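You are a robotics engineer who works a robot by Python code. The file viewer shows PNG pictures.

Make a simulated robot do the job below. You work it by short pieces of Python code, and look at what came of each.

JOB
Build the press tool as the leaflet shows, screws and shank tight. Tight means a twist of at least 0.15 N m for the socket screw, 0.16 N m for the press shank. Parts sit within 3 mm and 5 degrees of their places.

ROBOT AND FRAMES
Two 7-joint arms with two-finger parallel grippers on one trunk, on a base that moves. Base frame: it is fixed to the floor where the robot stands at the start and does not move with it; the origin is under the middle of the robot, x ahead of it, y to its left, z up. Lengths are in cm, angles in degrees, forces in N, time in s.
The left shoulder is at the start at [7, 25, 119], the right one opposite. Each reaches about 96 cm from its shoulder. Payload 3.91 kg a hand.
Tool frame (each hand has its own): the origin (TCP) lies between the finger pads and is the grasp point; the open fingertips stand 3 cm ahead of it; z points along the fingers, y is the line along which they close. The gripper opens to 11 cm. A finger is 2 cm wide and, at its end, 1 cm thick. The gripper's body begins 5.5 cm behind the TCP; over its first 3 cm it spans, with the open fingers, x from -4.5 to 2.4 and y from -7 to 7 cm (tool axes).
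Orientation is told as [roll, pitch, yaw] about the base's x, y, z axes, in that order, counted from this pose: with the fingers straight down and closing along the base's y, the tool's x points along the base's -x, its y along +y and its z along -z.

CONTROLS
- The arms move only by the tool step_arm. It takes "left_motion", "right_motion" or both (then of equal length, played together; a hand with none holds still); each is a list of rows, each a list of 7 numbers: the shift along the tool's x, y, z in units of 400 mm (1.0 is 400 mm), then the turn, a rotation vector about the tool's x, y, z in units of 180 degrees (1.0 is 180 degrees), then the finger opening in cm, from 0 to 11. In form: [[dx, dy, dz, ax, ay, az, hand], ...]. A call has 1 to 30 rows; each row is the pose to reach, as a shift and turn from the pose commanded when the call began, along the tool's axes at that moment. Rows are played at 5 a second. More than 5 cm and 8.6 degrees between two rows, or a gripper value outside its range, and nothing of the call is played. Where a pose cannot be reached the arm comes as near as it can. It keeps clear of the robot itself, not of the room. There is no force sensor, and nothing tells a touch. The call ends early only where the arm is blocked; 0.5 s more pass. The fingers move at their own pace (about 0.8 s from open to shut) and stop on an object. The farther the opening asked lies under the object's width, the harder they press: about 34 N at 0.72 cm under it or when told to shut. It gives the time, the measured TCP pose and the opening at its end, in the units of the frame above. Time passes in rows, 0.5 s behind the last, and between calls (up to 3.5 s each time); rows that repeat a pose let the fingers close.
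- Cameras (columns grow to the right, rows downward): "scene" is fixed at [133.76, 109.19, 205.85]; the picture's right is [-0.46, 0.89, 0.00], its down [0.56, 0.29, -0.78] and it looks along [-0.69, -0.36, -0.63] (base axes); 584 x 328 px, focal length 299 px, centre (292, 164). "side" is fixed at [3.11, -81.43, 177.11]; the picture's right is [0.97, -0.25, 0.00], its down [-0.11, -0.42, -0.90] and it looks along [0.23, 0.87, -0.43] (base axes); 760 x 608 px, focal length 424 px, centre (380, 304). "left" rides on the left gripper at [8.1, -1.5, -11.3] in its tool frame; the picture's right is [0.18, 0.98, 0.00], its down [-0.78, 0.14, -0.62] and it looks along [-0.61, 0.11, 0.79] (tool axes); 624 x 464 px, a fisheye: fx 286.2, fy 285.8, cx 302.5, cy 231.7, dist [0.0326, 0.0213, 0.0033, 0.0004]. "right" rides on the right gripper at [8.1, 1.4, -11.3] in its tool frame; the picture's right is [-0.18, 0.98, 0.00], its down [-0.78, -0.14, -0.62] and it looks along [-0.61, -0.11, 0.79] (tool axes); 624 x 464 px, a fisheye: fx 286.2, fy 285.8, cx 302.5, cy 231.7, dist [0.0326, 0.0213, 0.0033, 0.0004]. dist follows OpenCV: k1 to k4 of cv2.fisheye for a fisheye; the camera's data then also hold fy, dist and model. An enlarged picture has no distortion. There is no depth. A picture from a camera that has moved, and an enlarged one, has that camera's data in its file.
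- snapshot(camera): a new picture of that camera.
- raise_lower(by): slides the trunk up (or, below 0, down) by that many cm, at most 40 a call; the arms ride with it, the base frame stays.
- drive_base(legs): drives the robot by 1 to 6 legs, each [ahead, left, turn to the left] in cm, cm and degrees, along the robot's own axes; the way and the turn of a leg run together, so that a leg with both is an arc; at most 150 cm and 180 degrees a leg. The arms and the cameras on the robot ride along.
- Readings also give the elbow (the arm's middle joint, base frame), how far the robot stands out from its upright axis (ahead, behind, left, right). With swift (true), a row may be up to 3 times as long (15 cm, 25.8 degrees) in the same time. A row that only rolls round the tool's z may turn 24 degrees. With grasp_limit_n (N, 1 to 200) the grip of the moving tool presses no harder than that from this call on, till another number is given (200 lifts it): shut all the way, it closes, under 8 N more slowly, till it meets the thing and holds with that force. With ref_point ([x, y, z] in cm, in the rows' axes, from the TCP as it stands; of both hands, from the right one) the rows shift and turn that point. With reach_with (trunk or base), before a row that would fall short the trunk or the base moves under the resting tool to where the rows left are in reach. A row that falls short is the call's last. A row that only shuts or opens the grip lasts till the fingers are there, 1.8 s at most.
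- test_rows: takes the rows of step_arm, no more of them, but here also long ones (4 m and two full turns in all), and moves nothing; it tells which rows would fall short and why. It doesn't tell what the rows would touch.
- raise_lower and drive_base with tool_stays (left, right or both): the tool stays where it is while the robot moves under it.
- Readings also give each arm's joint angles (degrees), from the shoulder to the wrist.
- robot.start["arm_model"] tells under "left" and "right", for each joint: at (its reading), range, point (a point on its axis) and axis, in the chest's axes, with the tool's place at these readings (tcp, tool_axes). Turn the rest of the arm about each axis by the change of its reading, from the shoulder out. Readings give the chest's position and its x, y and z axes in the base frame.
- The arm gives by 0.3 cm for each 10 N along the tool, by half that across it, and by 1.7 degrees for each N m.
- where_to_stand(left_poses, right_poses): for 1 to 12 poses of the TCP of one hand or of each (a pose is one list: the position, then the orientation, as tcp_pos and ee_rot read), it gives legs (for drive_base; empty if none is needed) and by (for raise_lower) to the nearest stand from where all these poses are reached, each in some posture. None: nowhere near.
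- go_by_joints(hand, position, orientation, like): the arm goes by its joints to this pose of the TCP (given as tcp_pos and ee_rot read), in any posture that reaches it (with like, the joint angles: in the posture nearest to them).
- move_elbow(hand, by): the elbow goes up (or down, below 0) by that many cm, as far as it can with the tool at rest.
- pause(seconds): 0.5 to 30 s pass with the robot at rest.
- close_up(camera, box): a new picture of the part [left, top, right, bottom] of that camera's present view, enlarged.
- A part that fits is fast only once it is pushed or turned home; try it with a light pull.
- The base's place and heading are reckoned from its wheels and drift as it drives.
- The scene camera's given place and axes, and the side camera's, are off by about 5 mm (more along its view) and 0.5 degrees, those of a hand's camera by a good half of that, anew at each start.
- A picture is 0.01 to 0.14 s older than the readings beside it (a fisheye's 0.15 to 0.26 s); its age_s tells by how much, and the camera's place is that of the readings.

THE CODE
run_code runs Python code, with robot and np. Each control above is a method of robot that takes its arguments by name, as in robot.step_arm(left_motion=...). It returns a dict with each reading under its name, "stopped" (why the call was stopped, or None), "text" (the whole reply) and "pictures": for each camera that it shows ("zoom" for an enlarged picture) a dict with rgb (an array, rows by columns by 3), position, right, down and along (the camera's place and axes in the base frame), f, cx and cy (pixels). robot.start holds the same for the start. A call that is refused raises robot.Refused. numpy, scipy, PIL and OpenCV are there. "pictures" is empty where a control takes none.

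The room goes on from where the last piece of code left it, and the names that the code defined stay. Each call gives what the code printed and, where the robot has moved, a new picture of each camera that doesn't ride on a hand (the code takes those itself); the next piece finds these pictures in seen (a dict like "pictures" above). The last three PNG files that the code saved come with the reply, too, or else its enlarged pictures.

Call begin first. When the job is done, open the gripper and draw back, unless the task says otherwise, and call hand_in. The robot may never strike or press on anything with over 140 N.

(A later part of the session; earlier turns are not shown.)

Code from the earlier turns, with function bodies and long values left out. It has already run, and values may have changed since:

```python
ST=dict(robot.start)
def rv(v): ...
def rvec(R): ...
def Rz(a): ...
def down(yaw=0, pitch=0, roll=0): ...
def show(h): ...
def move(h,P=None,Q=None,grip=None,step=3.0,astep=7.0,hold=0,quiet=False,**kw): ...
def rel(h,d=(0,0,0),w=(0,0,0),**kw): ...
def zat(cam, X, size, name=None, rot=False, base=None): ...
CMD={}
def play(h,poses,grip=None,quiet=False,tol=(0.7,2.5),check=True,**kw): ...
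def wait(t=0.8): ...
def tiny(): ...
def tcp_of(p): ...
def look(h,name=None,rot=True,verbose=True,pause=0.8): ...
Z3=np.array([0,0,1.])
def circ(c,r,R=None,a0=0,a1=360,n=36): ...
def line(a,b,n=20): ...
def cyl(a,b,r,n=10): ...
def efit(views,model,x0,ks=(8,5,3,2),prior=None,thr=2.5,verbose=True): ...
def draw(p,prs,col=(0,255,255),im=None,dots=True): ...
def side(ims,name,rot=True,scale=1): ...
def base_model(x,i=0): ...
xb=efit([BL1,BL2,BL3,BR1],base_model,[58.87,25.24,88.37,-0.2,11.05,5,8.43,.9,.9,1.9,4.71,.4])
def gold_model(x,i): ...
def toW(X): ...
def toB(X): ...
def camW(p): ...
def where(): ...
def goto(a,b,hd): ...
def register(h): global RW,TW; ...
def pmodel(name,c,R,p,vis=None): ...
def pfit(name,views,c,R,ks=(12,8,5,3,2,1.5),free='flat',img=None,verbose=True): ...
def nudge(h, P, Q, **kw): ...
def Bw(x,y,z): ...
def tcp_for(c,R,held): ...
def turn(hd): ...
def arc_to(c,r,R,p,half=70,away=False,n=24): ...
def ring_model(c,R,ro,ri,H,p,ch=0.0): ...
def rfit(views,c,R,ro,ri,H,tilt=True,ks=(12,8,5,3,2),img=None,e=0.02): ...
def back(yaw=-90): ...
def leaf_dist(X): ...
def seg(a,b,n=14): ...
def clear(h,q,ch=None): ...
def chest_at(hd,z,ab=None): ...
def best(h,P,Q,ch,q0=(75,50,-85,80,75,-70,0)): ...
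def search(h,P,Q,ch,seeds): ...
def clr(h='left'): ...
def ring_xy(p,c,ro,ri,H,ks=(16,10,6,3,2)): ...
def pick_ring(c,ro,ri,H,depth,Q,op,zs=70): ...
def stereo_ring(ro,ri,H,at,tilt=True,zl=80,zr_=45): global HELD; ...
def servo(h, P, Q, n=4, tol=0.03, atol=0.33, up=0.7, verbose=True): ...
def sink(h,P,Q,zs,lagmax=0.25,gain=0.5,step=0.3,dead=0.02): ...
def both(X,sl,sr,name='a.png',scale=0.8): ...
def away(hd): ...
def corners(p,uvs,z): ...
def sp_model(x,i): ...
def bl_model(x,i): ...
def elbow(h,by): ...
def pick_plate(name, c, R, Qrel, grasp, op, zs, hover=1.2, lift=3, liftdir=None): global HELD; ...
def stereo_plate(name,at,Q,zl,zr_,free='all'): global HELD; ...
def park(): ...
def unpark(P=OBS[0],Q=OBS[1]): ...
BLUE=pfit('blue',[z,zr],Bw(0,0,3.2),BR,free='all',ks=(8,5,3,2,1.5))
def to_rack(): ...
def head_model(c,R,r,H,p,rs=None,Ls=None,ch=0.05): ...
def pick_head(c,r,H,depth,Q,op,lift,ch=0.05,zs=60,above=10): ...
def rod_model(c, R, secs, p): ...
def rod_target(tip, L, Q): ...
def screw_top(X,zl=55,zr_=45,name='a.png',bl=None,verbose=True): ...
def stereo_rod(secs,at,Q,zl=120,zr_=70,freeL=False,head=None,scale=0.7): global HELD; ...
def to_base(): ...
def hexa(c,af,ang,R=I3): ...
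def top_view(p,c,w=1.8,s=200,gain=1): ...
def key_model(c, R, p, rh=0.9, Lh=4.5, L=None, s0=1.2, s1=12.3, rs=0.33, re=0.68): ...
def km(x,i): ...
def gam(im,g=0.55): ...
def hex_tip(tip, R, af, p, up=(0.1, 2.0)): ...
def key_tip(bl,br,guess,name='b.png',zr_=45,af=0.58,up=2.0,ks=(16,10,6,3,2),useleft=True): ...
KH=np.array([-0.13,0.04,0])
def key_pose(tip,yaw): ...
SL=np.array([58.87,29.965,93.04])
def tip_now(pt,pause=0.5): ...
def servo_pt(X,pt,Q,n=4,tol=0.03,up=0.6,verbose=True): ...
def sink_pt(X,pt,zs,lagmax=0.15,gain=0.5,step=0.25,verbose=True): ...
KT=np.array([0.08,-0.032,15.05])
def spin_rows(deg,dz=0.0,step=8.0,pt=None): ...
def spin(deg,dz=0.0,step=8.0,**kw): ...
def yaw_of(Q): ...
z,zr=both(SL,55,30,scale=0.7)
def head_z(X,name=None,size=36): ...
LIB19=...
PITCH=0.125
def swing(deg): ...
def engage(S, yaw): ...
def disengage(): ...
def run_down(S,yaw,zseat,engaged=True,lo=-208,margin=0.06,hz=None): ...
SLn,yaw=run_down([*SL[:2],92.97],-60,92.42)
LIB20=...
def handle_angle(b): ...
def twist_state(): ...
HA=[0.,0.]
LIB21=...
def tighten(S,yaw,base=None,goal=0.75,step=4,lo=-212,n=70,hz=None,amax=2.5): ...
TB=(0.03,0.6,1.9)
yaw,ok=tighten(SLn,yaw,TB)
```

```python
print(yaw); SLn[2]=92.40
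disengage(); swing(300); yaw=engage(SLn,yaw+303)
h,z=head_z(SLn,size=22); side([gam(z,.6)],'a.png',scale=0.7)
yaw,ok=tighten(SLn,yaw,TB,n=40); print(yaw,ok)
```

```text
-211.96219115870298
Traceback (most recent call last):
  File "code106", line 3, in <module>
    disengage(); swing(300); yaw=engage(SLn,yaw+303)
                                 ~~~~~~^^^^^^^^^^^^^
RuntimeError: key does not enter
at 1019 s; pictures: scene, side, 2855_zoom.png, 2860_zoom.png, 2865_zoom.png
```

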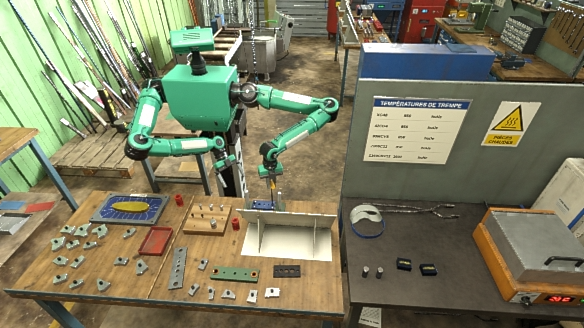

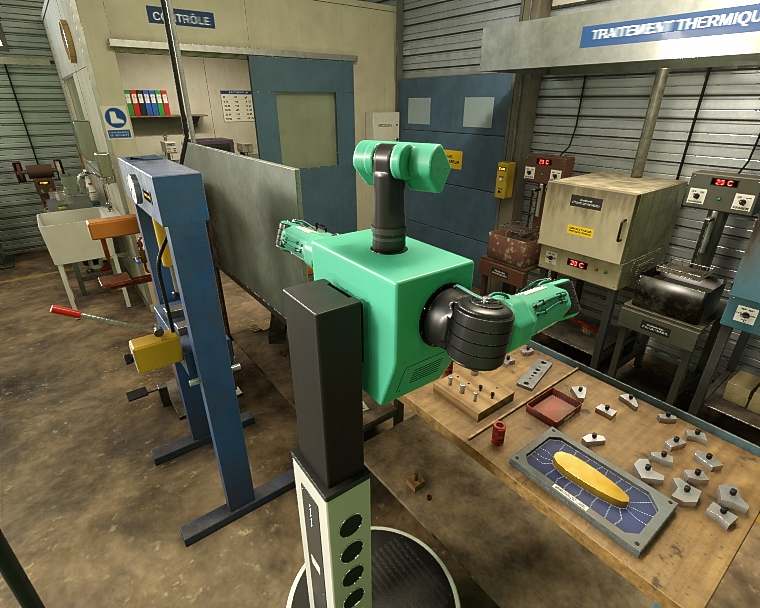

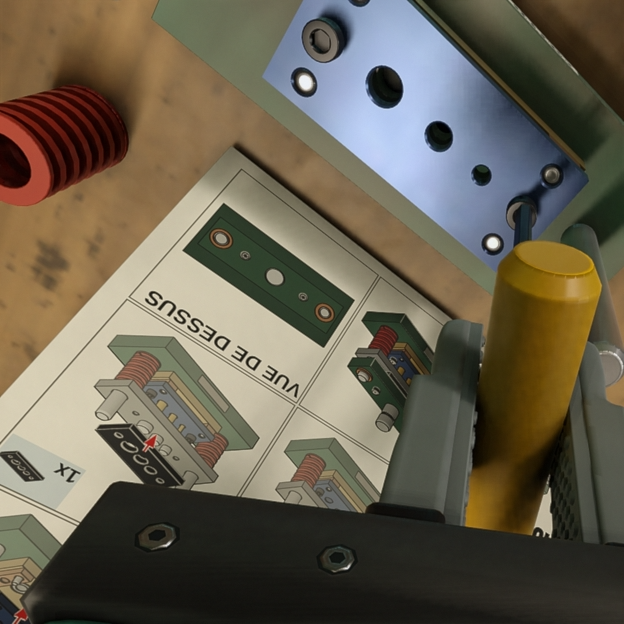

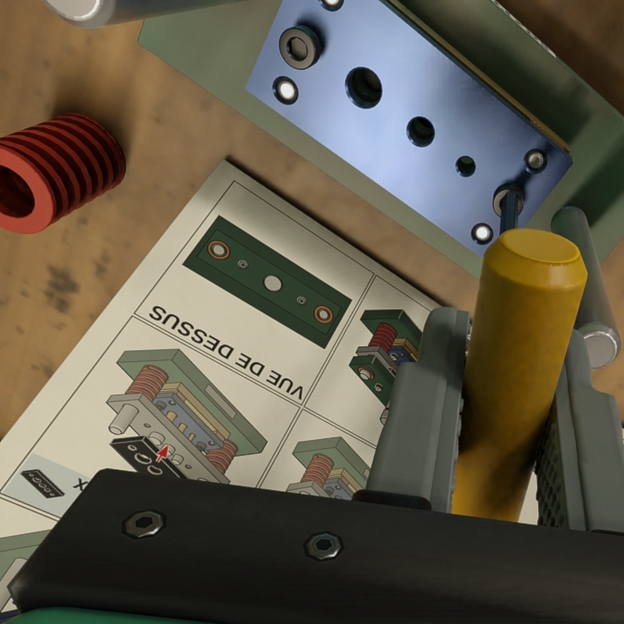

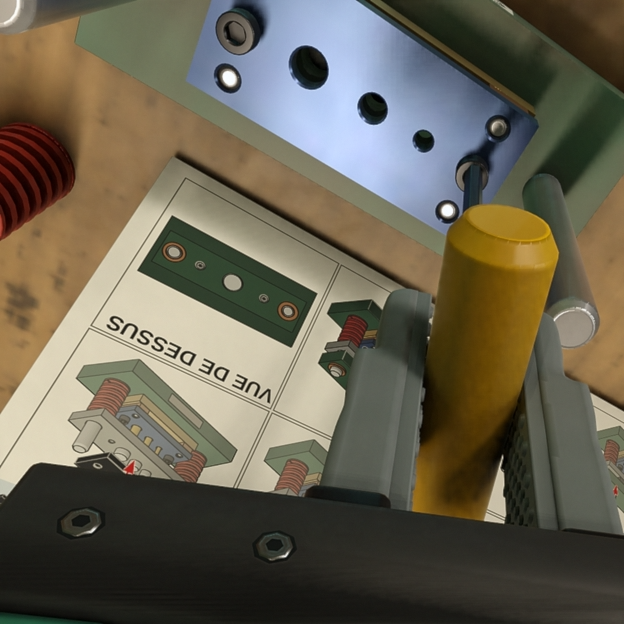

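```python
t0,Q0,b=tip_now(KT); print(t0-SLn,yaw_of(Q0),yaw_of(CMD['left'][1]),CMD['left'][0]+CMD['left'][1]@KT-SLn)
z,zr=both(SLn,55,28); side([gam(z),gam(zr)],'a.png',scale=0.8)
rel('left',(0,0,2.5),step=0.5); bl=look('left'); br=look('right',pause=0)
KTn=key_tip(bl,br,KT,af=0.57,ks=(30,20,12,6,3,2))
```

```text
[ 0.049 -0.112 -0.027] 21.114649700929647 21.037808841297277 [ 0.027 -0.267 -0.352]
left P [ 58.9   30.03 109.49] err [-0.06  0.27 -0.11] rerr [ 0.2 -0.2  0.1] grip 1.9 J [ 44  85 -60 133  76 -81  71] elb [ 33.  56. 135.] t 1021.5
 located left 84 marks, px 0.03 shift [-0.   -0.07  0.02 -0.01 -0.05  0.01]
 located right 182 marks, px 0.02 shift [-0.11 -0.08 -0.07 -0.09 -0.05  0.03]
 efit [ 0.275  0.167 14.988  0.591] inl 120 / 132 med 0.19
at 1022 s; pictures: scene, side, a.png, b.png
```

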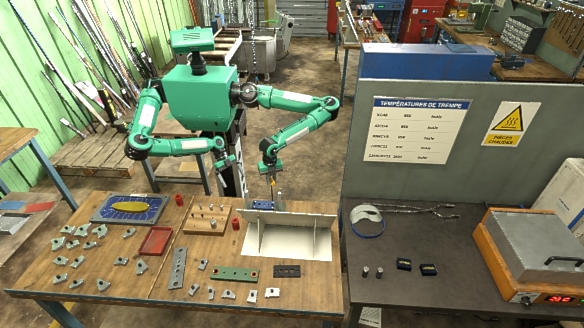

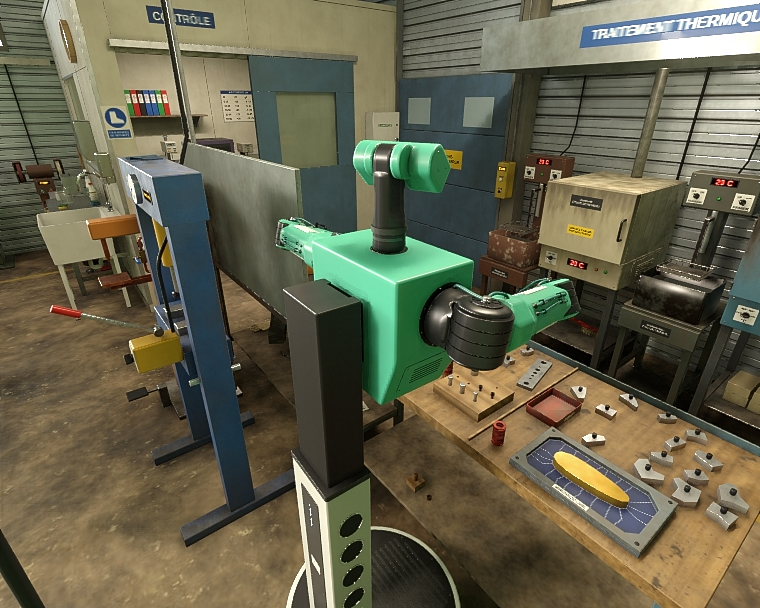

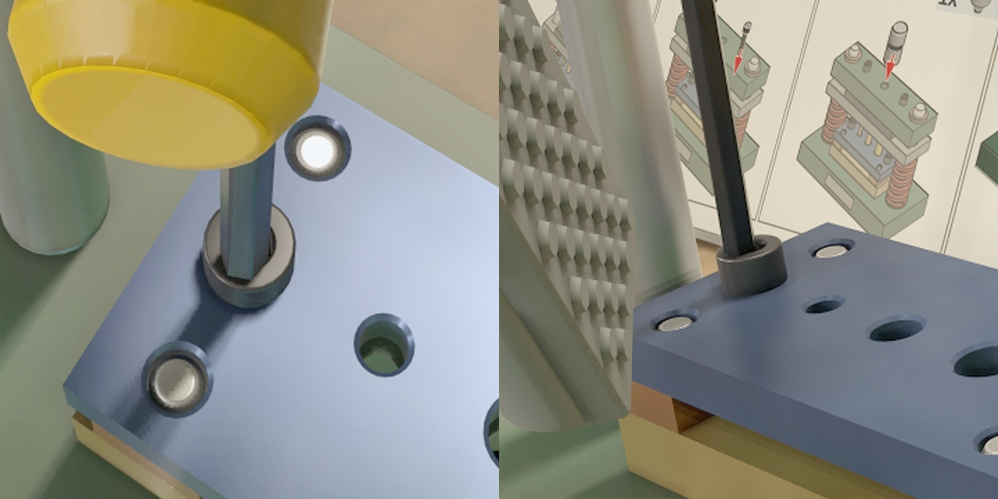

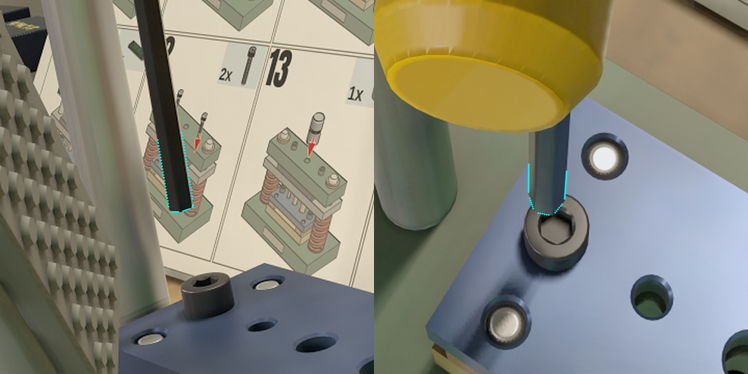

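```python
LIB22=r'''
def remeasure(name=None):
    global KT
    bl=look('left',verbose=False,pause=0.5); br=look('right',pause=0,verbose=False)
    k=key_tip(bl,br,KT,af=0.59,ks=(30,20,12,6,3,2),name=name); KT=k; return bl
def engage(S,yaw):
    t0,Q0,b=tip_now(KT); e=S+[0,0,1.5]-t0; rel('left',e,step=0.7,quiet=True); remeasure()
    servo_pt(S+[0,0,0.25],KT,down(yaw),verbose=False,n=3,tol=0.035)
    t0,lag,b=sink_pt(S,KT,S[2]-np.array([0.1,0.30]),lagmax=0.3,verbose=False); k=0
    while t0[2]>S[2]-0.19:
        k+=1
        if k>14: raise RuntimeError('key does not enter')
        spin(-5,step=2.5); yaw-=5; t0,Q0,b=tip_now(KT)
    t0,lag,b=sink_pt(S,KT,[S[2]-0.56],verbose=False)
    print('  key in: depth %.2f lag %.2f search %d'%(S[2]-t0[2],lag,k),(t0-S)[:2].round(2),'yaw %.0f'%yaw)
    if S[2]-t0[2]<0.36: raise RuntimeError('key not deep')
    return yaw
def tighten(S,yaw,base,goal=0.75,step=5,lo=-150,n=70,hz=None,amax=2.5):
    hz=hz or head_z; l0,a0,g0,b=twist_state(); base=(base,a0,g0); st=step
    for i in range(n):
        if yaw-st<lo: print('out of travel'); return yaw,False
        P0,Q0=tcp_of(b); t0=P0+Q0@KT; e=np.clip((S-t0)*0.4,-.03,.03); e[2]=0
        ps=[(P+e,Q) for P,Q in spin_rows(-st,-st/360*PITCH,st/2)]; play('left',ps,quiet=True); yaw-=st
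        l,a,g,b=twist_state(); loaded=l-base[0]>0.32 or abs(a-base[1])>0.6
        if loaded or i%6==0: print('  yaw %.1f wrist %.2f handle %.2f grip %.2f head %.3f'%(yaw,l-base[0],a-base[1],g,hz(S)[0]),'tip',(t0-S).round(2))
        if l-base[0]>goal or abs(a-base[1])>amax or g-base[2]>0.12: return yaw,True
        st=1.5 if loaded else step
    return yaw,False
'''
exec(LIB22); open('lib22.py','w').write(LIB22)
KT=KTn; KH=np.array([-0.13,0.04,-0.06])
yaw=yaw_of(CMD['left'][1]); spin(91-yaw); yaw=91
x,vs=screw_top(SLn,name=None); print(x)
yaw=engage(SLn,yaw)
l0=np.mean([ (spin(-0.5,step=1),twist_state()[0])[1] for i in range(3)]); yaw-=1.5; print('base',l0)
yaw,ok=tighten(SLn,yaw,l0,n=45); print(yaw,ok); tiny()
```

```text
efit [58.832 29.977 92.437] inl 69 / 120 med 0.66
[58.832 29.977 92.437]
 efit [ 0.324  0.15  14.999  0.576] inl 99 / 132 med 0.19
  key in: depth 0.43 lag 0.13 search 0 [0.04 0.02] yaw 91
base -0.0013392940919744422
  yaw 84.5 wrist 0.24 handle -0.05 grip 1.90 head 92.410 tip [ 0.05  0.01 -0.43]
  yaw 79.5 wrist 0.48 handle -0.06 grip 1.90 head 92.409 tip [ 0.05  0.01 -0.43]
  yaw 78.0 wrist 0.40 handle -0.07 grip 1.90 head 92.412 tip [ 0.05  0.01 -0.43]
  yaw 76.5 wrist 0.36 handle -0.10 grip 1.90 head 92.411 tip [ 0.05  0.   -0.44]
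  yaw 75.0 wrist 0.37 handle -0.10 grip 1.90 head 92.409 tip [ 0.06  0.   -0.45]
  yaw 68.5 wrist 0.40 handle -0.12 grip 1.90 head 92.410 tip [ 0.01 -0.02 -0.45]
  yaw 67.0 wrist 0.42 handle -0.11 grip 1.90 head 92.408 tip [-0.01 -0.02 -0.45]
  yaw 60.5 wrist 0.37 handle 0.06 grip 1.90 head 92.406 tip [-0.02 -0.02 -0.45]
  yaw 59.0 wrist 0.44 handle 0.08 grip 1.90 head 92.406 tip [-0.02 -0.   -0.46]
  yaw 52.5 wrist 0.25 handle 0.06 grip 1.90 head 92.404 tip [-0.02  0.   -0.46]
  yaw 42.5 wrist 0.38 handle 0.02 grip 1.90 head 92.401 tip [-0.02  0.01 -0.46]
  yaw 36.0 wrist 0.45 handle 0.01 grip 1.90 head 92.402 tip [-0.02  0.02 -0.47]
  yaw 29.5 wrist 0.49 handle 0.04 grip 1.90 head 92.413 tip [-0.02  0.02 -0.47]
  yaw 23.0 wrist 0.33 handle -0.02 grip 1.90 head 92.401 tip [-0.01  0.03 -0.47]
  yaw 16.5 wrist 0.50 handle -0.07 grip 1.90 head 92.399 tip [-0.01  0.03 -0.48]
  yaw 15.0 wrist 0.56 handle -0.03 grip 1.90 head 92.403 tip [-0.01  0.03 -0.47]
  yaw 13.5 wrist 0.22 handle -0.03 grip 1.90 head 92.399 tip [ 0.01  0.02 -0.47]
  yaw 8.5 wrist 0.52 handle -0.08 grip 1.90 head 92.400 tip [ 0.    0.02 -0.48]
  yaw 7.0 wrist 0.56 handle -0.07 grip 1.90 head 92.400 tip [ 0.01  0.02 -0.47]
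  yaw 5.5 wrist 0.52 handle -0.10 grip 1.90 head 92.398 tip [ 0.01  0.01 -0.47]
  yaw 4.0 wrist 0.57 handle -0.14 grip 1.90 head 92.398 tip [ 0.01  0.02 -0.48]
  yaw -2.5 wrist 0.67 handle -0.31 grip 1.90 head 92.395 tip [ 0.01  0.01 -0.47]
  yaw -4.0 wrist 0.42 handle -0.31 grip 1.90 head 92.402 tip [ 0.02 -0.01 -0.48]
  yaw -5.5 wrist 0.46 handle -0.32 grip 1.90 head 92.395 tip [ 0.01  0.01 -0.47]
  yaw -7.0 wrist 0.71 handle -0.32 grip 1.90 head 92.398 tip [ 0.01  0.01 -0.47]
  yaw -8.5 wrist 0.61 handle -0.32 grip 1.90 head 92.394 tip [ 0.01  0.   -0.48]
  yaw -10.0 wrist 0.47 handle -0.34 grip 1.90 head 92.397 tip [ 0.   -0.   -0.47]
  yaw -11.5 wrist 0.49 handle -0.37 grip 1.90 head 92.395 tip [ 0.01  0.   -0.48]
  yaw -13.0 wrist 0.65 handle -0.38 grip 1.90 head 92.397 tip [-0.01  0.02 -0.47]
  yaw -14.5 wrist 0.51 handle -0.41 grip 1.90 head 92.394 tip [-0.    0.03 -0.47]
  yaw -16.0 wrist 0.38 handle -0.44 grip 1.90 head 92.401 tip [ 0.01  0.01 -0.48]
  yaw -17.5 wrist 0.55 handle -0.47 grip 1.90 head 92.395 tip [ 0.    0.01 -0.47]
  yaw -19.0 wrist 0.82 handle -0.43 grip 1.90 head 92.398 tip [ 0.    0.   -0.47]
-19.0 True
at 1093 s; pictures: scene, side, a.png
```

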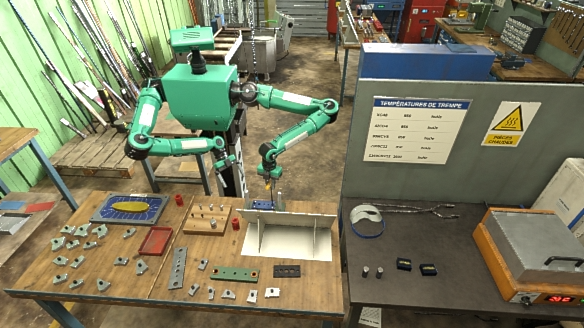

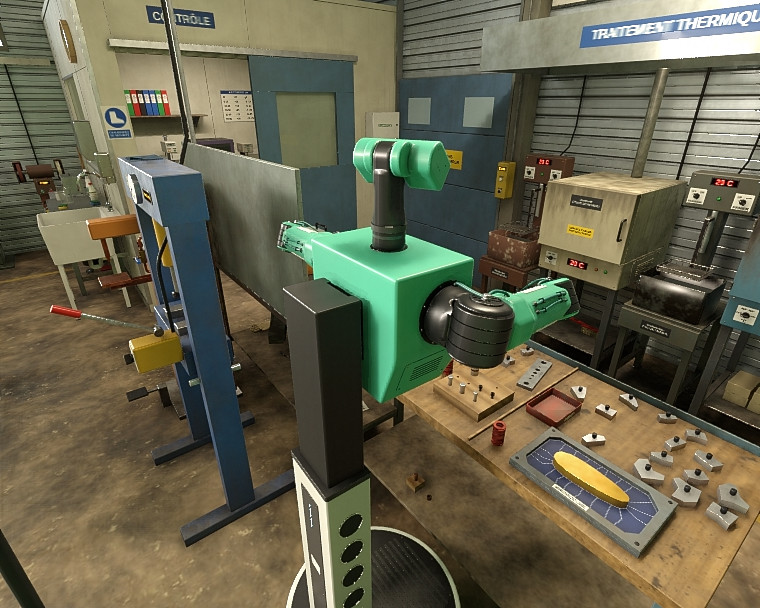

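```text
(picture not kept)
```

```python
def sample(n=5,d=-0.6):
    global yaw
    o=[]
    for i in range(n):
        spin(d,step=2); yaw+=d; l,a,g,b=twist_state(); o.append((l,a,g))
    o=np.array(o); return o.mean(0).round(2),(o[:,0].std()/np.sqrt(n)).round(2)
print('loaded',yaw,*sample())
spin(5,step=2.5); yaw+=5; print('slack, moving the same way',yaw,*sample(5,-0.4))
for k in range(3):
    spin(-15,dz=-0.004,step=3); yaw-=15; m,s=sample(4); print('loaded',yaw,m,s,head_z(SLn)[0].round(3))
    if m[0]>0.8 or m[2]>1.96: break
tiny()
```

```text
loaded -19.0 [0.54 0.13 1.88] 0.07
slack, moving the same way -17.000000000000007 [-0.04  0.4   1.87] 0.06
loaded -36.400000000000006 [0.76 0.17 1.87] 0.06 92.393
loaded -53.80000000000001 [0.79 0.09 1.87] 0.01 92.395
left P [ 59.02  29.71 106.87] err [0.2  0.46 0.26] rerr [-0.  -0.4  2.6] grip 2.35 J [ 40  83 -61 131  71 -78 -17] elb [ 34.  56. 135.] t 1119.1
Traceback (most recent call last):
  File "code109", line 11, in <module>
    spin(-15,dz=-0.004,step=3); yaw-=15; m,s=sample(4); print('loaded',yaw,m,s,head_z(SLn)[0].round(3))
                                             ~~~~~~^^^
  File "code109", line 6, in sample
    spin(d,step=2); yaw+=d; l,a,g,b=twist_state(); o.append((l,a,g))
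    ~~~~^^^^^^^^^^
  File "code100", line 8, in spin
    def spin(deg,dz=0.0,step=8.0,**kw): play('left',spin_rows(deg,dz,step),quiet=True,**kw)
                                        ~~~~^^^^^^^^^^^^^^^^^^^^^^^^^^^^^^^^^^^^^^^^^^^^^^^
RuntimeError: off its aim
at 1119 s; pictures: scene, side, 3448_zoom.png, 3453_zoom.png, 3454_zoom.png
```

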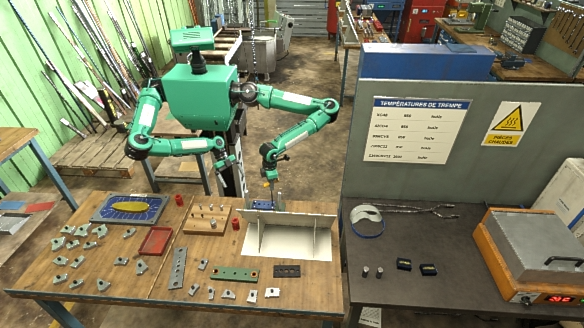

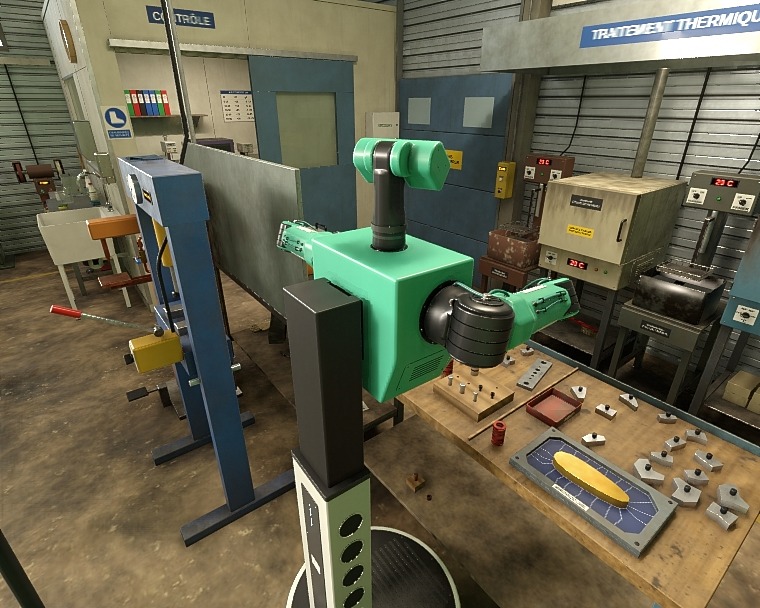

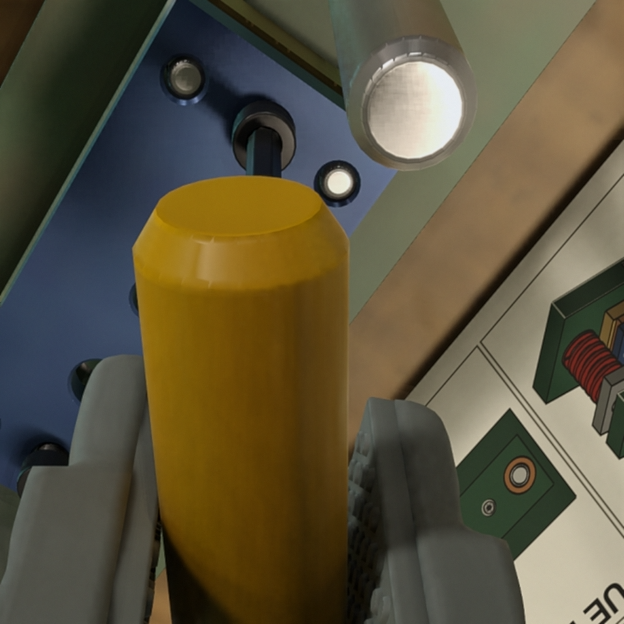

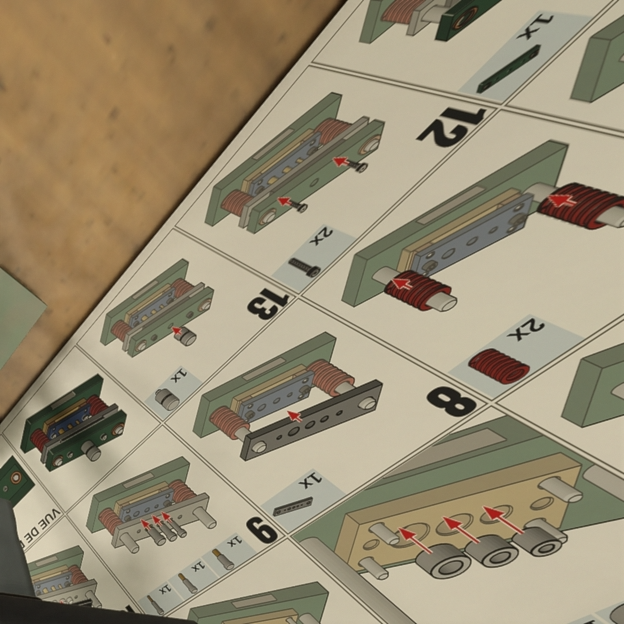

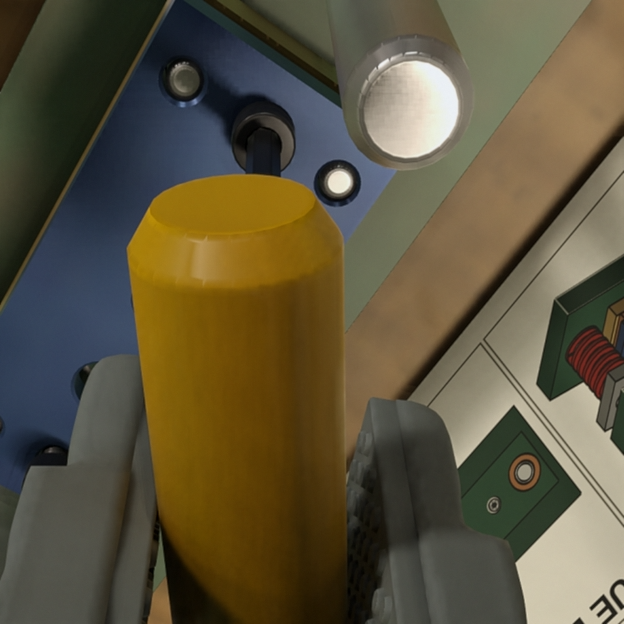

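```python
spin(6,step=2,tol=(0.9,3.5)); show('left'); spin(5,step=2); show('left')
print(twist_state()[:3])
spin(3,step=2); print(twist_state()[:3])
rel('left',(0,0,2.5),step=0.3)
z,zr=both(Bw(0,0,3),190,110,scale=0.6)
pfit('blue',[z,zr],*BLUE,free='all',ks=(8,5,3,2,1.5)); efit([z,zr],lambda x,i:base_model(np.r_[x,xb[4:]]),xb[:4]); print(BLUE[0],xb[:4])
remeasure('b.png');
```

```text
left P [ 59.05  29.6  106.87] err [0.19 0.35 0.26] rerr [-0.  -0.1  1.1] grip 2.17 J [ 40  83 -61 131  71 -78 -13] elb [ 34.  56. 134.] t 1120.1
left P [ 58.97  29.62 106.97] err [0.08 0.37 0.36] rerr [ 0.  -0.4  1. ] grip 2.03 J [ 39  83 -60 132  71 -78  -8] elb [ 34.  56. 134.] t 1121.0
(np.float64(0.9571476950185768), np.float64(-1.790940029076881), 2.03)
(np.float64(0.4984934654925981), np.float64(-1.8221284436531584), 1.92)
left P [ 59.03  29.67 108.41] err [ 0.13  0.42 -0.7 ] rerr [-0.2  0.1  0.8] grip 1.92 J [ 40  83 -59 132  73 -80  -5] elb [ 34.  56. 135.] t 1124.9
Traceback (most recent call last):
  File "code110", line 5, in <module>
    rel('left',(0,0,2.5),step=0.3)
    ~~~^^^^^^^^^^^^^^^^^^^^^^^^^^^
RuntimeError: off its aim
at 1125 s; pictures: scene, side, 3465_zoom.png, 3470_zoom.png, 3471_zoom.png
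```

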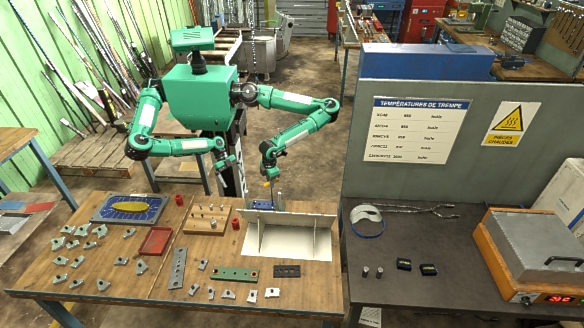

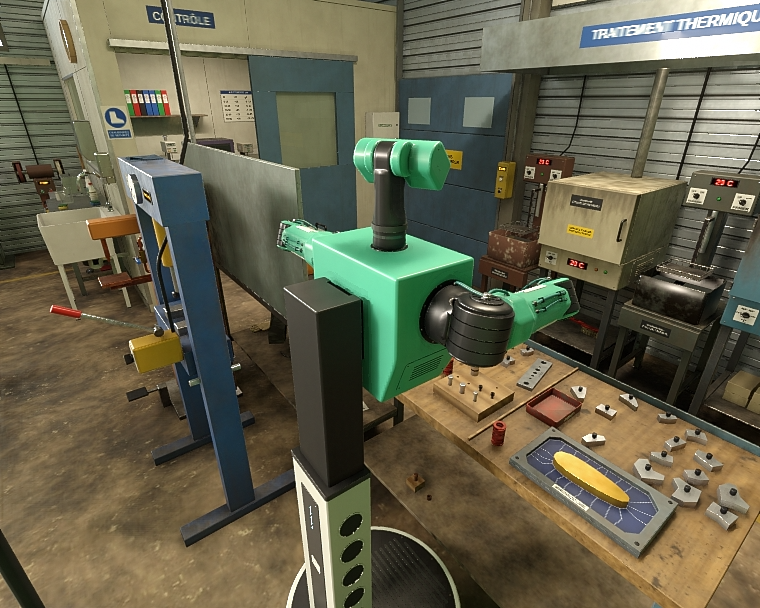

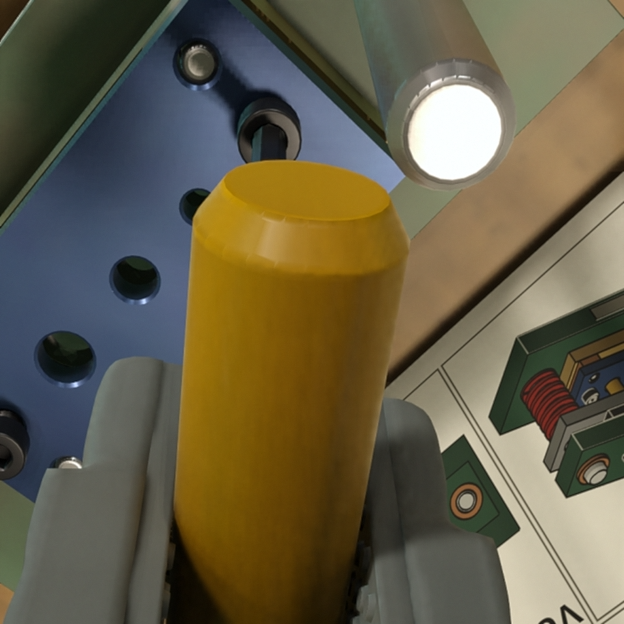

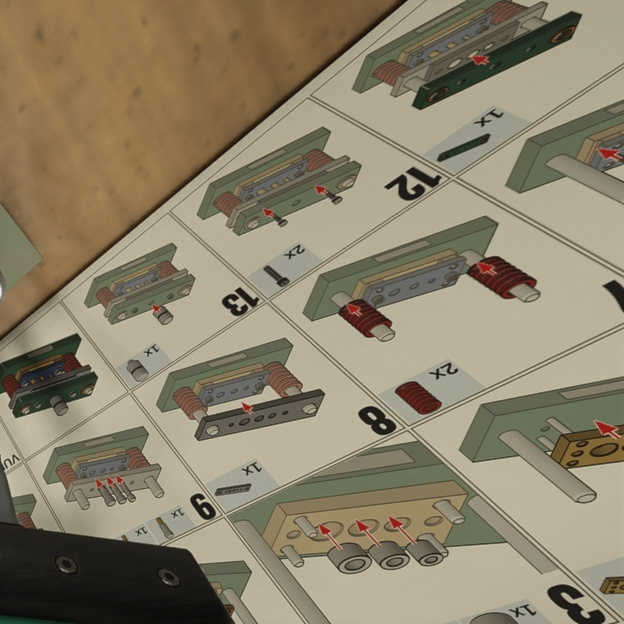

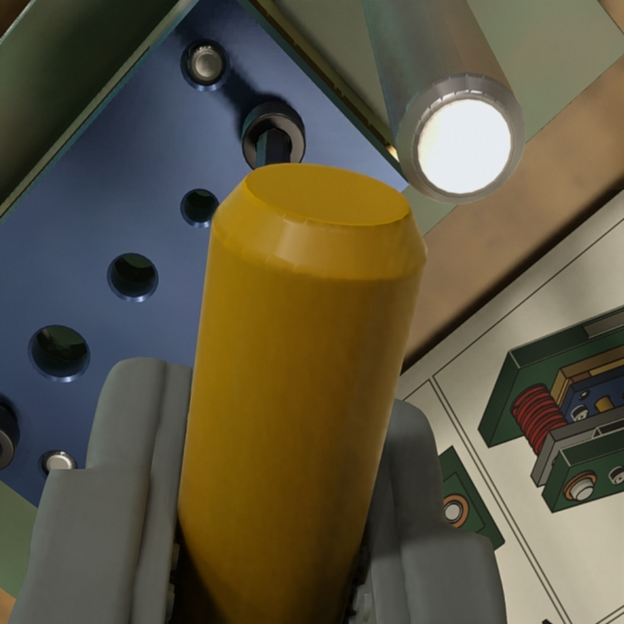

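```python
rel('left',(0,0,-0.75),step=0.25,tol=(1.2,3))
bl=look('left'); br=look('right',pause=0); P0,Q0=tcp_of(bl); print(P0-CMD['left'][0],rvec(Q0@CMD['left'][1].T),P0-SLn)
z=zat('left',P0+Q0@[2,0,3],170,base=bl); zr=zat('right',SLn+[0,0,2],90,base=br); side([z,gam(zr,.7)],'a.png',scale=0.8)
```

```text
left P [ 59.02  29.66 108.41] err [0.11 0.42 0.05] rerr [-0.1  0.   0.9] grip 1.91 J [ 40  83 -59 132  73 -80  -5] elb [ 34.  56. 135.] t 1125.8
 located left 207 marks, px 0.03 shift [-0.03  0.09 -0.06  0.04 -0.11  0.11]
 located right 179 marks, px 0.03 shift [-0.07 -0.02 -0.05  0.03 -0.02  0.01]
[0.05  0.375 0.021] [-0.071 -0.055  0.783] [ 0.087 -0.342 15.983]
at 1127 s; pictures: scene, side, a.png
```

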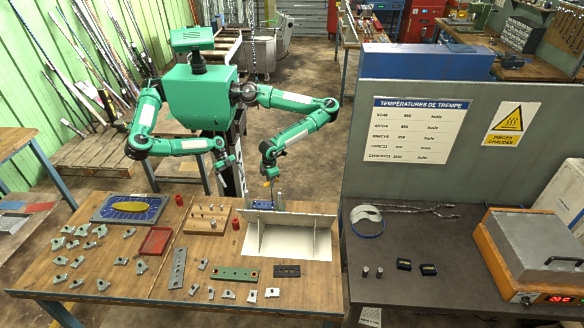

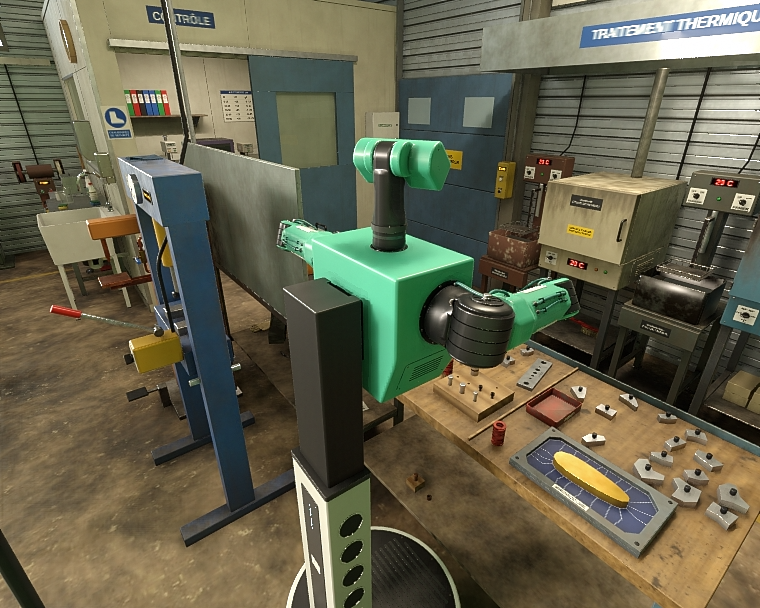

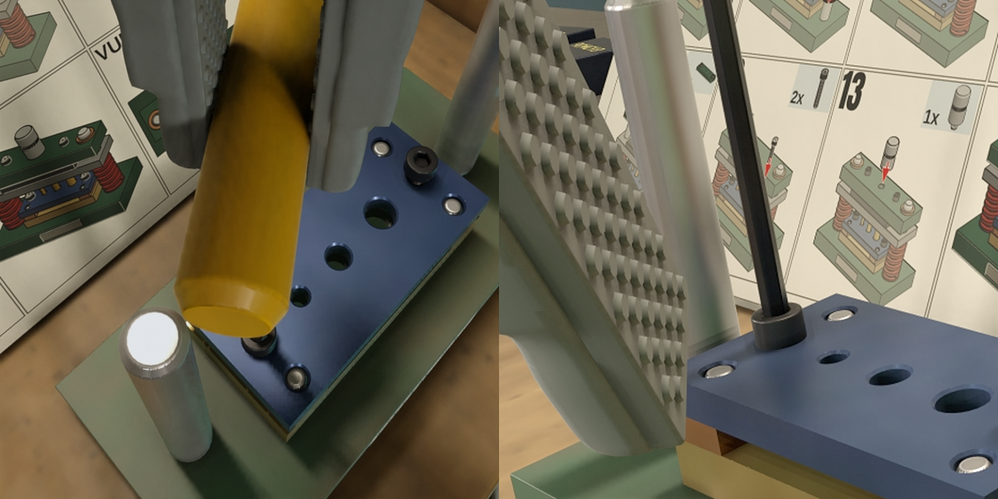

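```python
KT=Q0.T@(SLn-[0,0,0.46]-P0); KH=np.array([KH[0],0.04,KT[2]-15.05]); print(KT)
for i in range(8):
    spin(1.5,step=1.5,tol=(1,3)); b=look('left',verbose=False,pause=0.6); P0,Q0=tcp_of(b); l=rvec(Q0@CMD['left'][1].T)[2]; print(round(l,2),ST['left_grip_width'])
    if l<0.12: break
def lift_key(n=4):
    t0,_,_=tip_now(KT); z0=t0[2]
    for i in range(n):
        rel('left',(0,0,0.3),step=0.3,quiet=True,tol=(1,3)); t,_,_=tip_now(KT); print('  lifted %.2f of %.2f'%(t[2]-z0,0.3*(i+1)))
        if 0.3*(i+1)-(t[2]-z0)>0.42: raise RuntimeError('key sticks')
lift_key(); h,z=head_z(SLn,size=40); side([gam(z,.7)],'a.png',scale=0.6)
```

```text
[ 0.357  0.12  16.443]
0.2 1.88
-0.2 1.87
  lifted 0.02 of 0.30
  lifted 0.04 of 0.60
Traceback (most recent call last):
  File "code112", line 11, in <module>
    lift_key(); h,z=head_z(SLn,size=40); side([gam(z,.7)],'a.png',scale=0.6)
    ~~~~~~~~^^
  File "code112", line 10, in lift_key
    if 0.3*(i+1)-(t[2]-z0)>0.42: raise RuntimeError('key sticks')
                                 ^^^^^^^^^^^^^^^^^^^^^^^^^^^^^^^^
RuntimeError: key sticks
at 1131 s; pictures: scene, side, 3497_zoom.png, 3502_zoom.png, 3507_zoom.png
```

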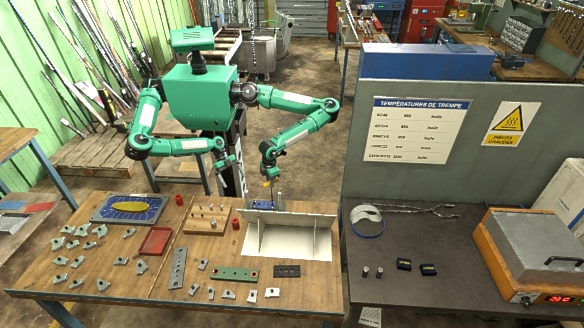

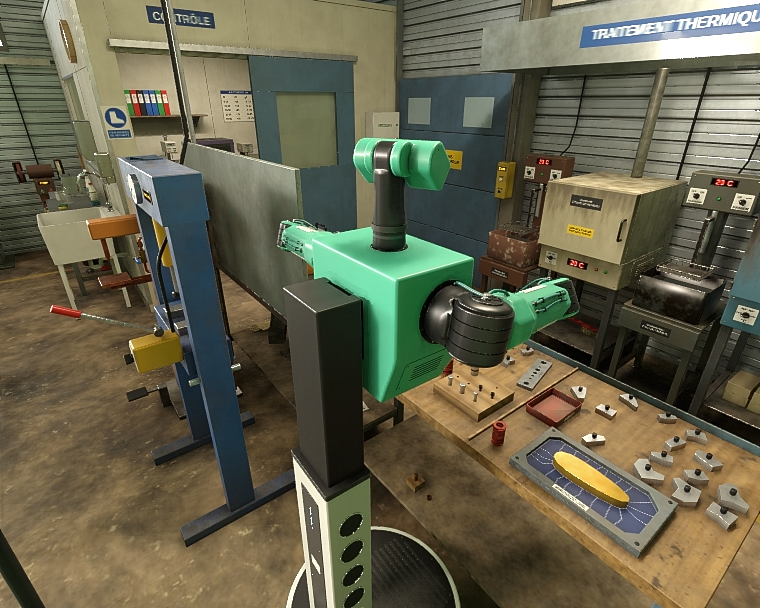

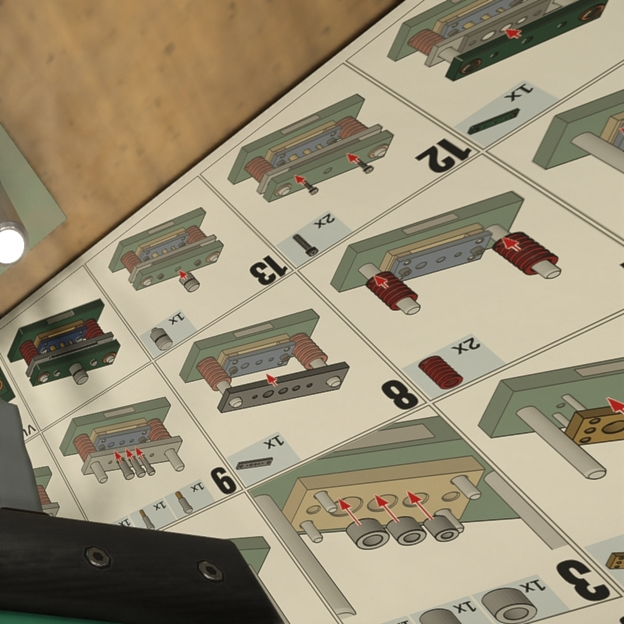

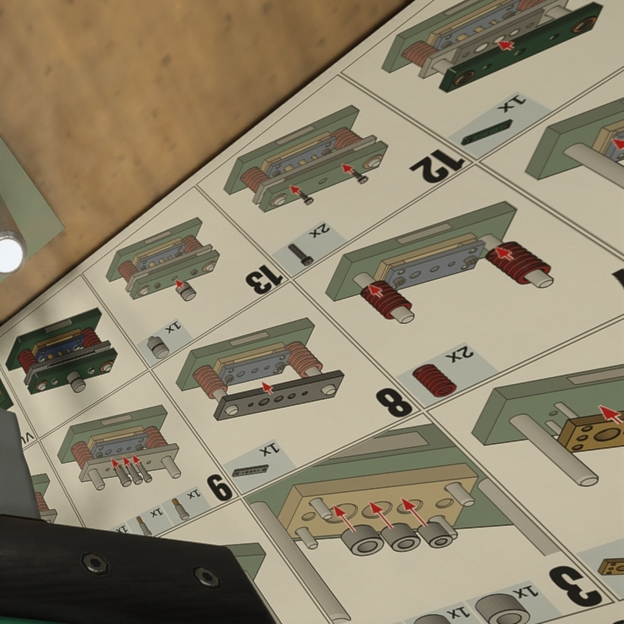

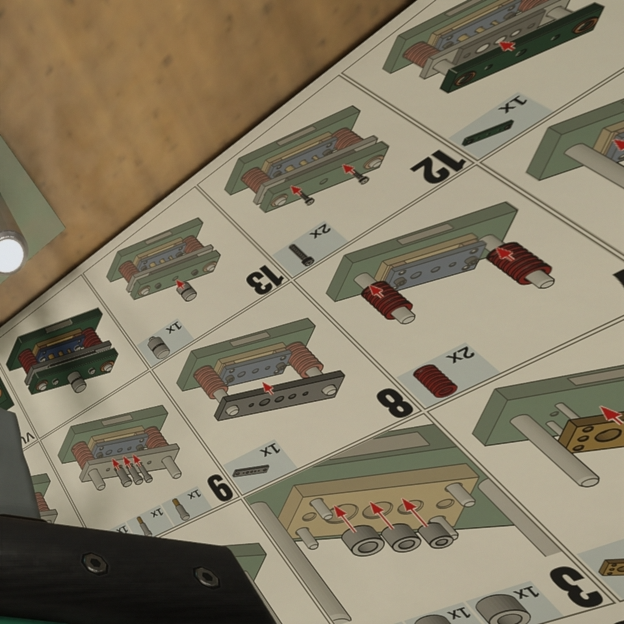

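```python
rel('left',(0,0,-0.25),step=0.25,quiet=True,tol=(1,3)); t0,_,_=tip_now(KT)
for i in range(8):
    spin(1.0,step=1,tol=(1,3)); t,Q0,b=tip_now(KT); l=rvec(Q0@CMD['left'][1].T)[2]; print('wrist %.2f'%l,'rise %.2f'%(t[2]-t0[2]),ST['left_grip_width'])
    if t[2]-t0[2]>0.15 or l<-1.0: break
tiny()
```

```text
wrist -0.10 rise 0.31 1.87
at 1134 s; pictures: scene, side, a.png
```

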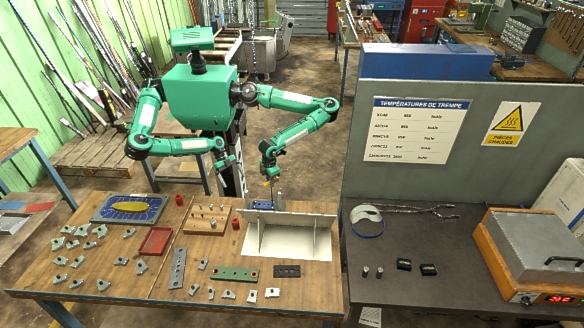

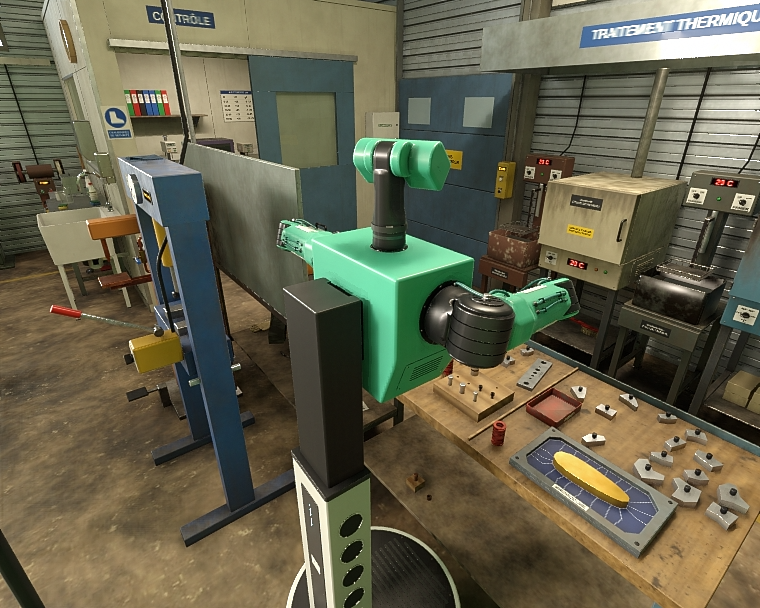

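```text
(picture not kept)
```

```python
lift_key(2); rel('left',(0,0,1.5),step=0.5,quiet=True)
def resync():
    b=look('left',verbose=False); CMD['left']=tcp_of(b)
resync(); move('left',(58.9,25.3,111.5),down(-60),step=1.5)
z,zr=both(Bw(0,0,3),190,110,scale=0.6)
pfit('blue',[z,zr],*BLUE,free='all',ks=(8,5,3,2,1.5)); efit([z,zr],lambda x,i:base_model(np.r_[x,xb[4:]]),xb[:4]); print(BLUE[0],xb[:4])
remeasure('b.png');
```

```text
lifted 0.36 of 0.30
  lifted 0.63 of 0.60
left P [ 59.07  25.21 111.38] err [ 0.17 -0.09 -0.12] rerr [-0.  -0.1  0.1] grip 1.87 J [ 44  77 -56 136  75 -88  -3] elb [ 37.  55. 132.] t 1139.7
 efit [-0.042  0.003 -0.013 -0.131  0.094  0.179] inl 678 / 868 med 0.27
  blue [58.863 25.242 91.616] [-0.06 -0.05 -0.06]
 efit [58.853 25.256 88.393 -0.265] inl 206 / 480 med 0.28
[58.905 25.239 91.629] [58.874 25.269 88.4   -0.138]
 efit [ 0.412  0.212 16.442  0.563] inl 62 / 132 med 0.5
at 1141 s; pictures: scene, side, a.png, b.png
```

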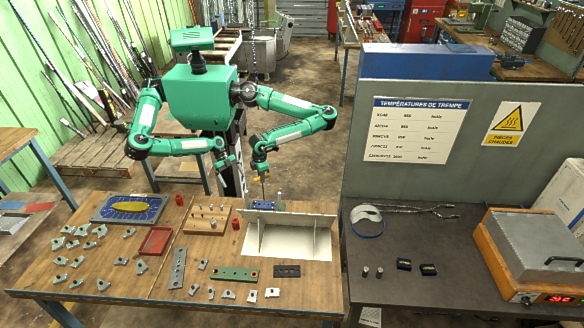

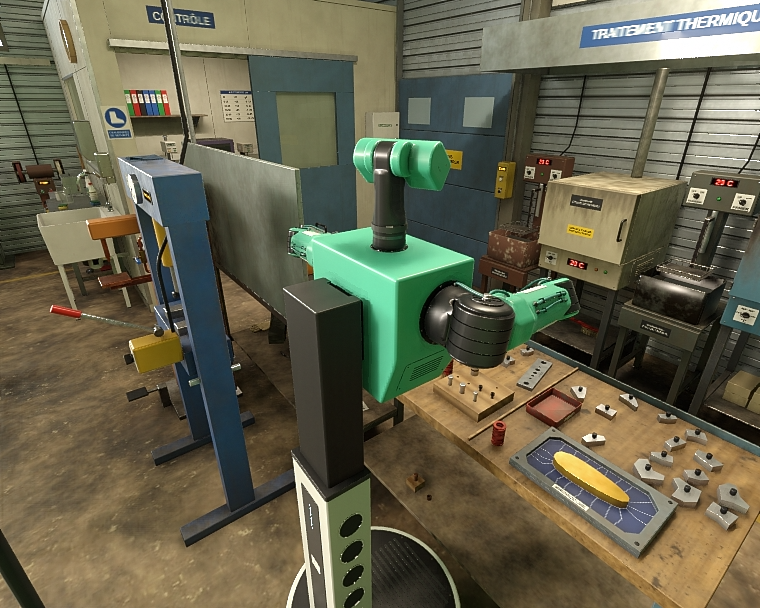

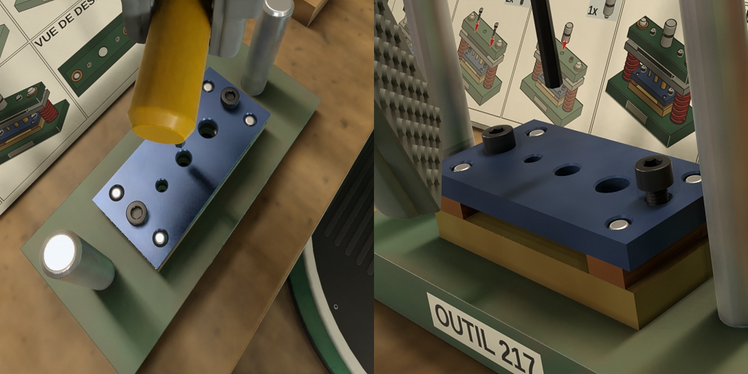

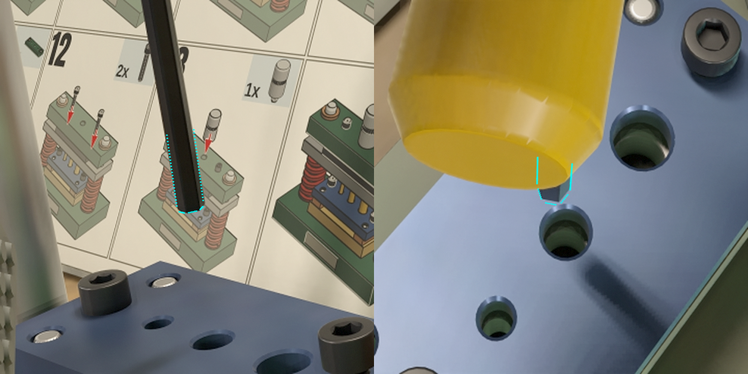

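```python
def key_axis(bl,br,name=None):
    # handle centre and tip in the tool's frame
    global KH,KT
    P0,Q0=tcp_of(bl); vs=[zat('left',P0+Q0@(KH+[2.5,0,0]),150,base=bl),zat('right',P0+Q0@(KT-[0,0,3.5]),90,base=br)]
    def mod(x,i):
        c=P0+Q0@[x[0],0.04,x[1]]; t=P0+Q0@KT; z=(c-t)/np.linalg.norm(c-t); xx=Q0[:,0]-z*(z@Q0[:,0]); xx/=np.linalg.norm(xx); R=np.c_[xx,np.cross(z,xx),z]
        if i==0: return [cyl(c+xx*1.3,c+xx*3.6,1.0,20),circ(c+xx*4.2,0.75,R[:,[1,2,0]]),line(c,c+[0,0,1e-4],1)]
        return [cyl(t+z*0.3,t+z*6.5,0.315,30)]
    x=efit(vs,mod,[KH[0],KH[2]],ks=(20,12,8,4,2),prior=[1,.003]); KH=np.array([x[0],0.04,x[1]])
    if name: side([draw(p,mod(x,i)) for i,p in enumerate(vs)],name,scale=0.5)
    print(' KH',KH,'KT',KT,'lean',np.degrees((KT-KH)[:2]/15.05))
def key_Q(yaw):
    Q=down(yaw); z=Q@(KH-KT); z/=np.linalg.norm(z); return rv(np.degrees(np.cross(z,Z3)))@Q
KHOLE=np.array([73.66,-7.39,89.42])
KH[2]=KT[2]-15.05
bl=look('left',verbose=False); br=look('right',pause=0,verbose=False); key_axis(bl,br,'b.png')
def key_to_rack():
    P=CMD['left'][0]; move('left',(P[0],P[1],123),step=2,quiet=True); to_rack()
    Q=key_Q(-90); move('left',(70,0,123),Q,step=2.5,quiet=True); move('left',KHOLE+[0,0,8]-Q@KT,Q,step=2,quiet=True); move('left',KHOLE+[0,0,1.0]-Q@KT,Q,step=1.5)
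key_to_rack(); wait()
br=look('right',pause=0); zr=zat('right',KHOLE+[0,0,.8],45,base=br); z=zat('left',KHOLE+[0,0,.5],55); side([z,zr],'a.png',scale=0.8)
```

```text
efit [-0.032  1.392] inl 59 / 137 med 0.75
 KH [-0.032  0.04   1.392] KT [ 0.412  0.212 16.442] lean [1.69  0.654]
right P [ 54.86 -18.09 104.04] err [-0.14 -0.09  0.04] rerr [ 0.3 -0.1  0.2] grip 11.0 J [  77   44 -122  142 -164   58 -109] elb [ 55. -61. 131.] t 1145.7
left P [ 73.73  -7.36 106.85] err [ 0.1  -0.04 -0.02] rerr [ 0.2  0.  -0.2] grip 1.87 J [ 71  22 -86 100  73 -88 -12] elb [ 64.  29. 127.] t 1152.6
 located right 54 marks, px 0.02 shift [-0.06 -0.01 -0.03 -0.01 -0.05 -0.02]
at 1153 s; pictures: scene, side, b.png, a.png
```

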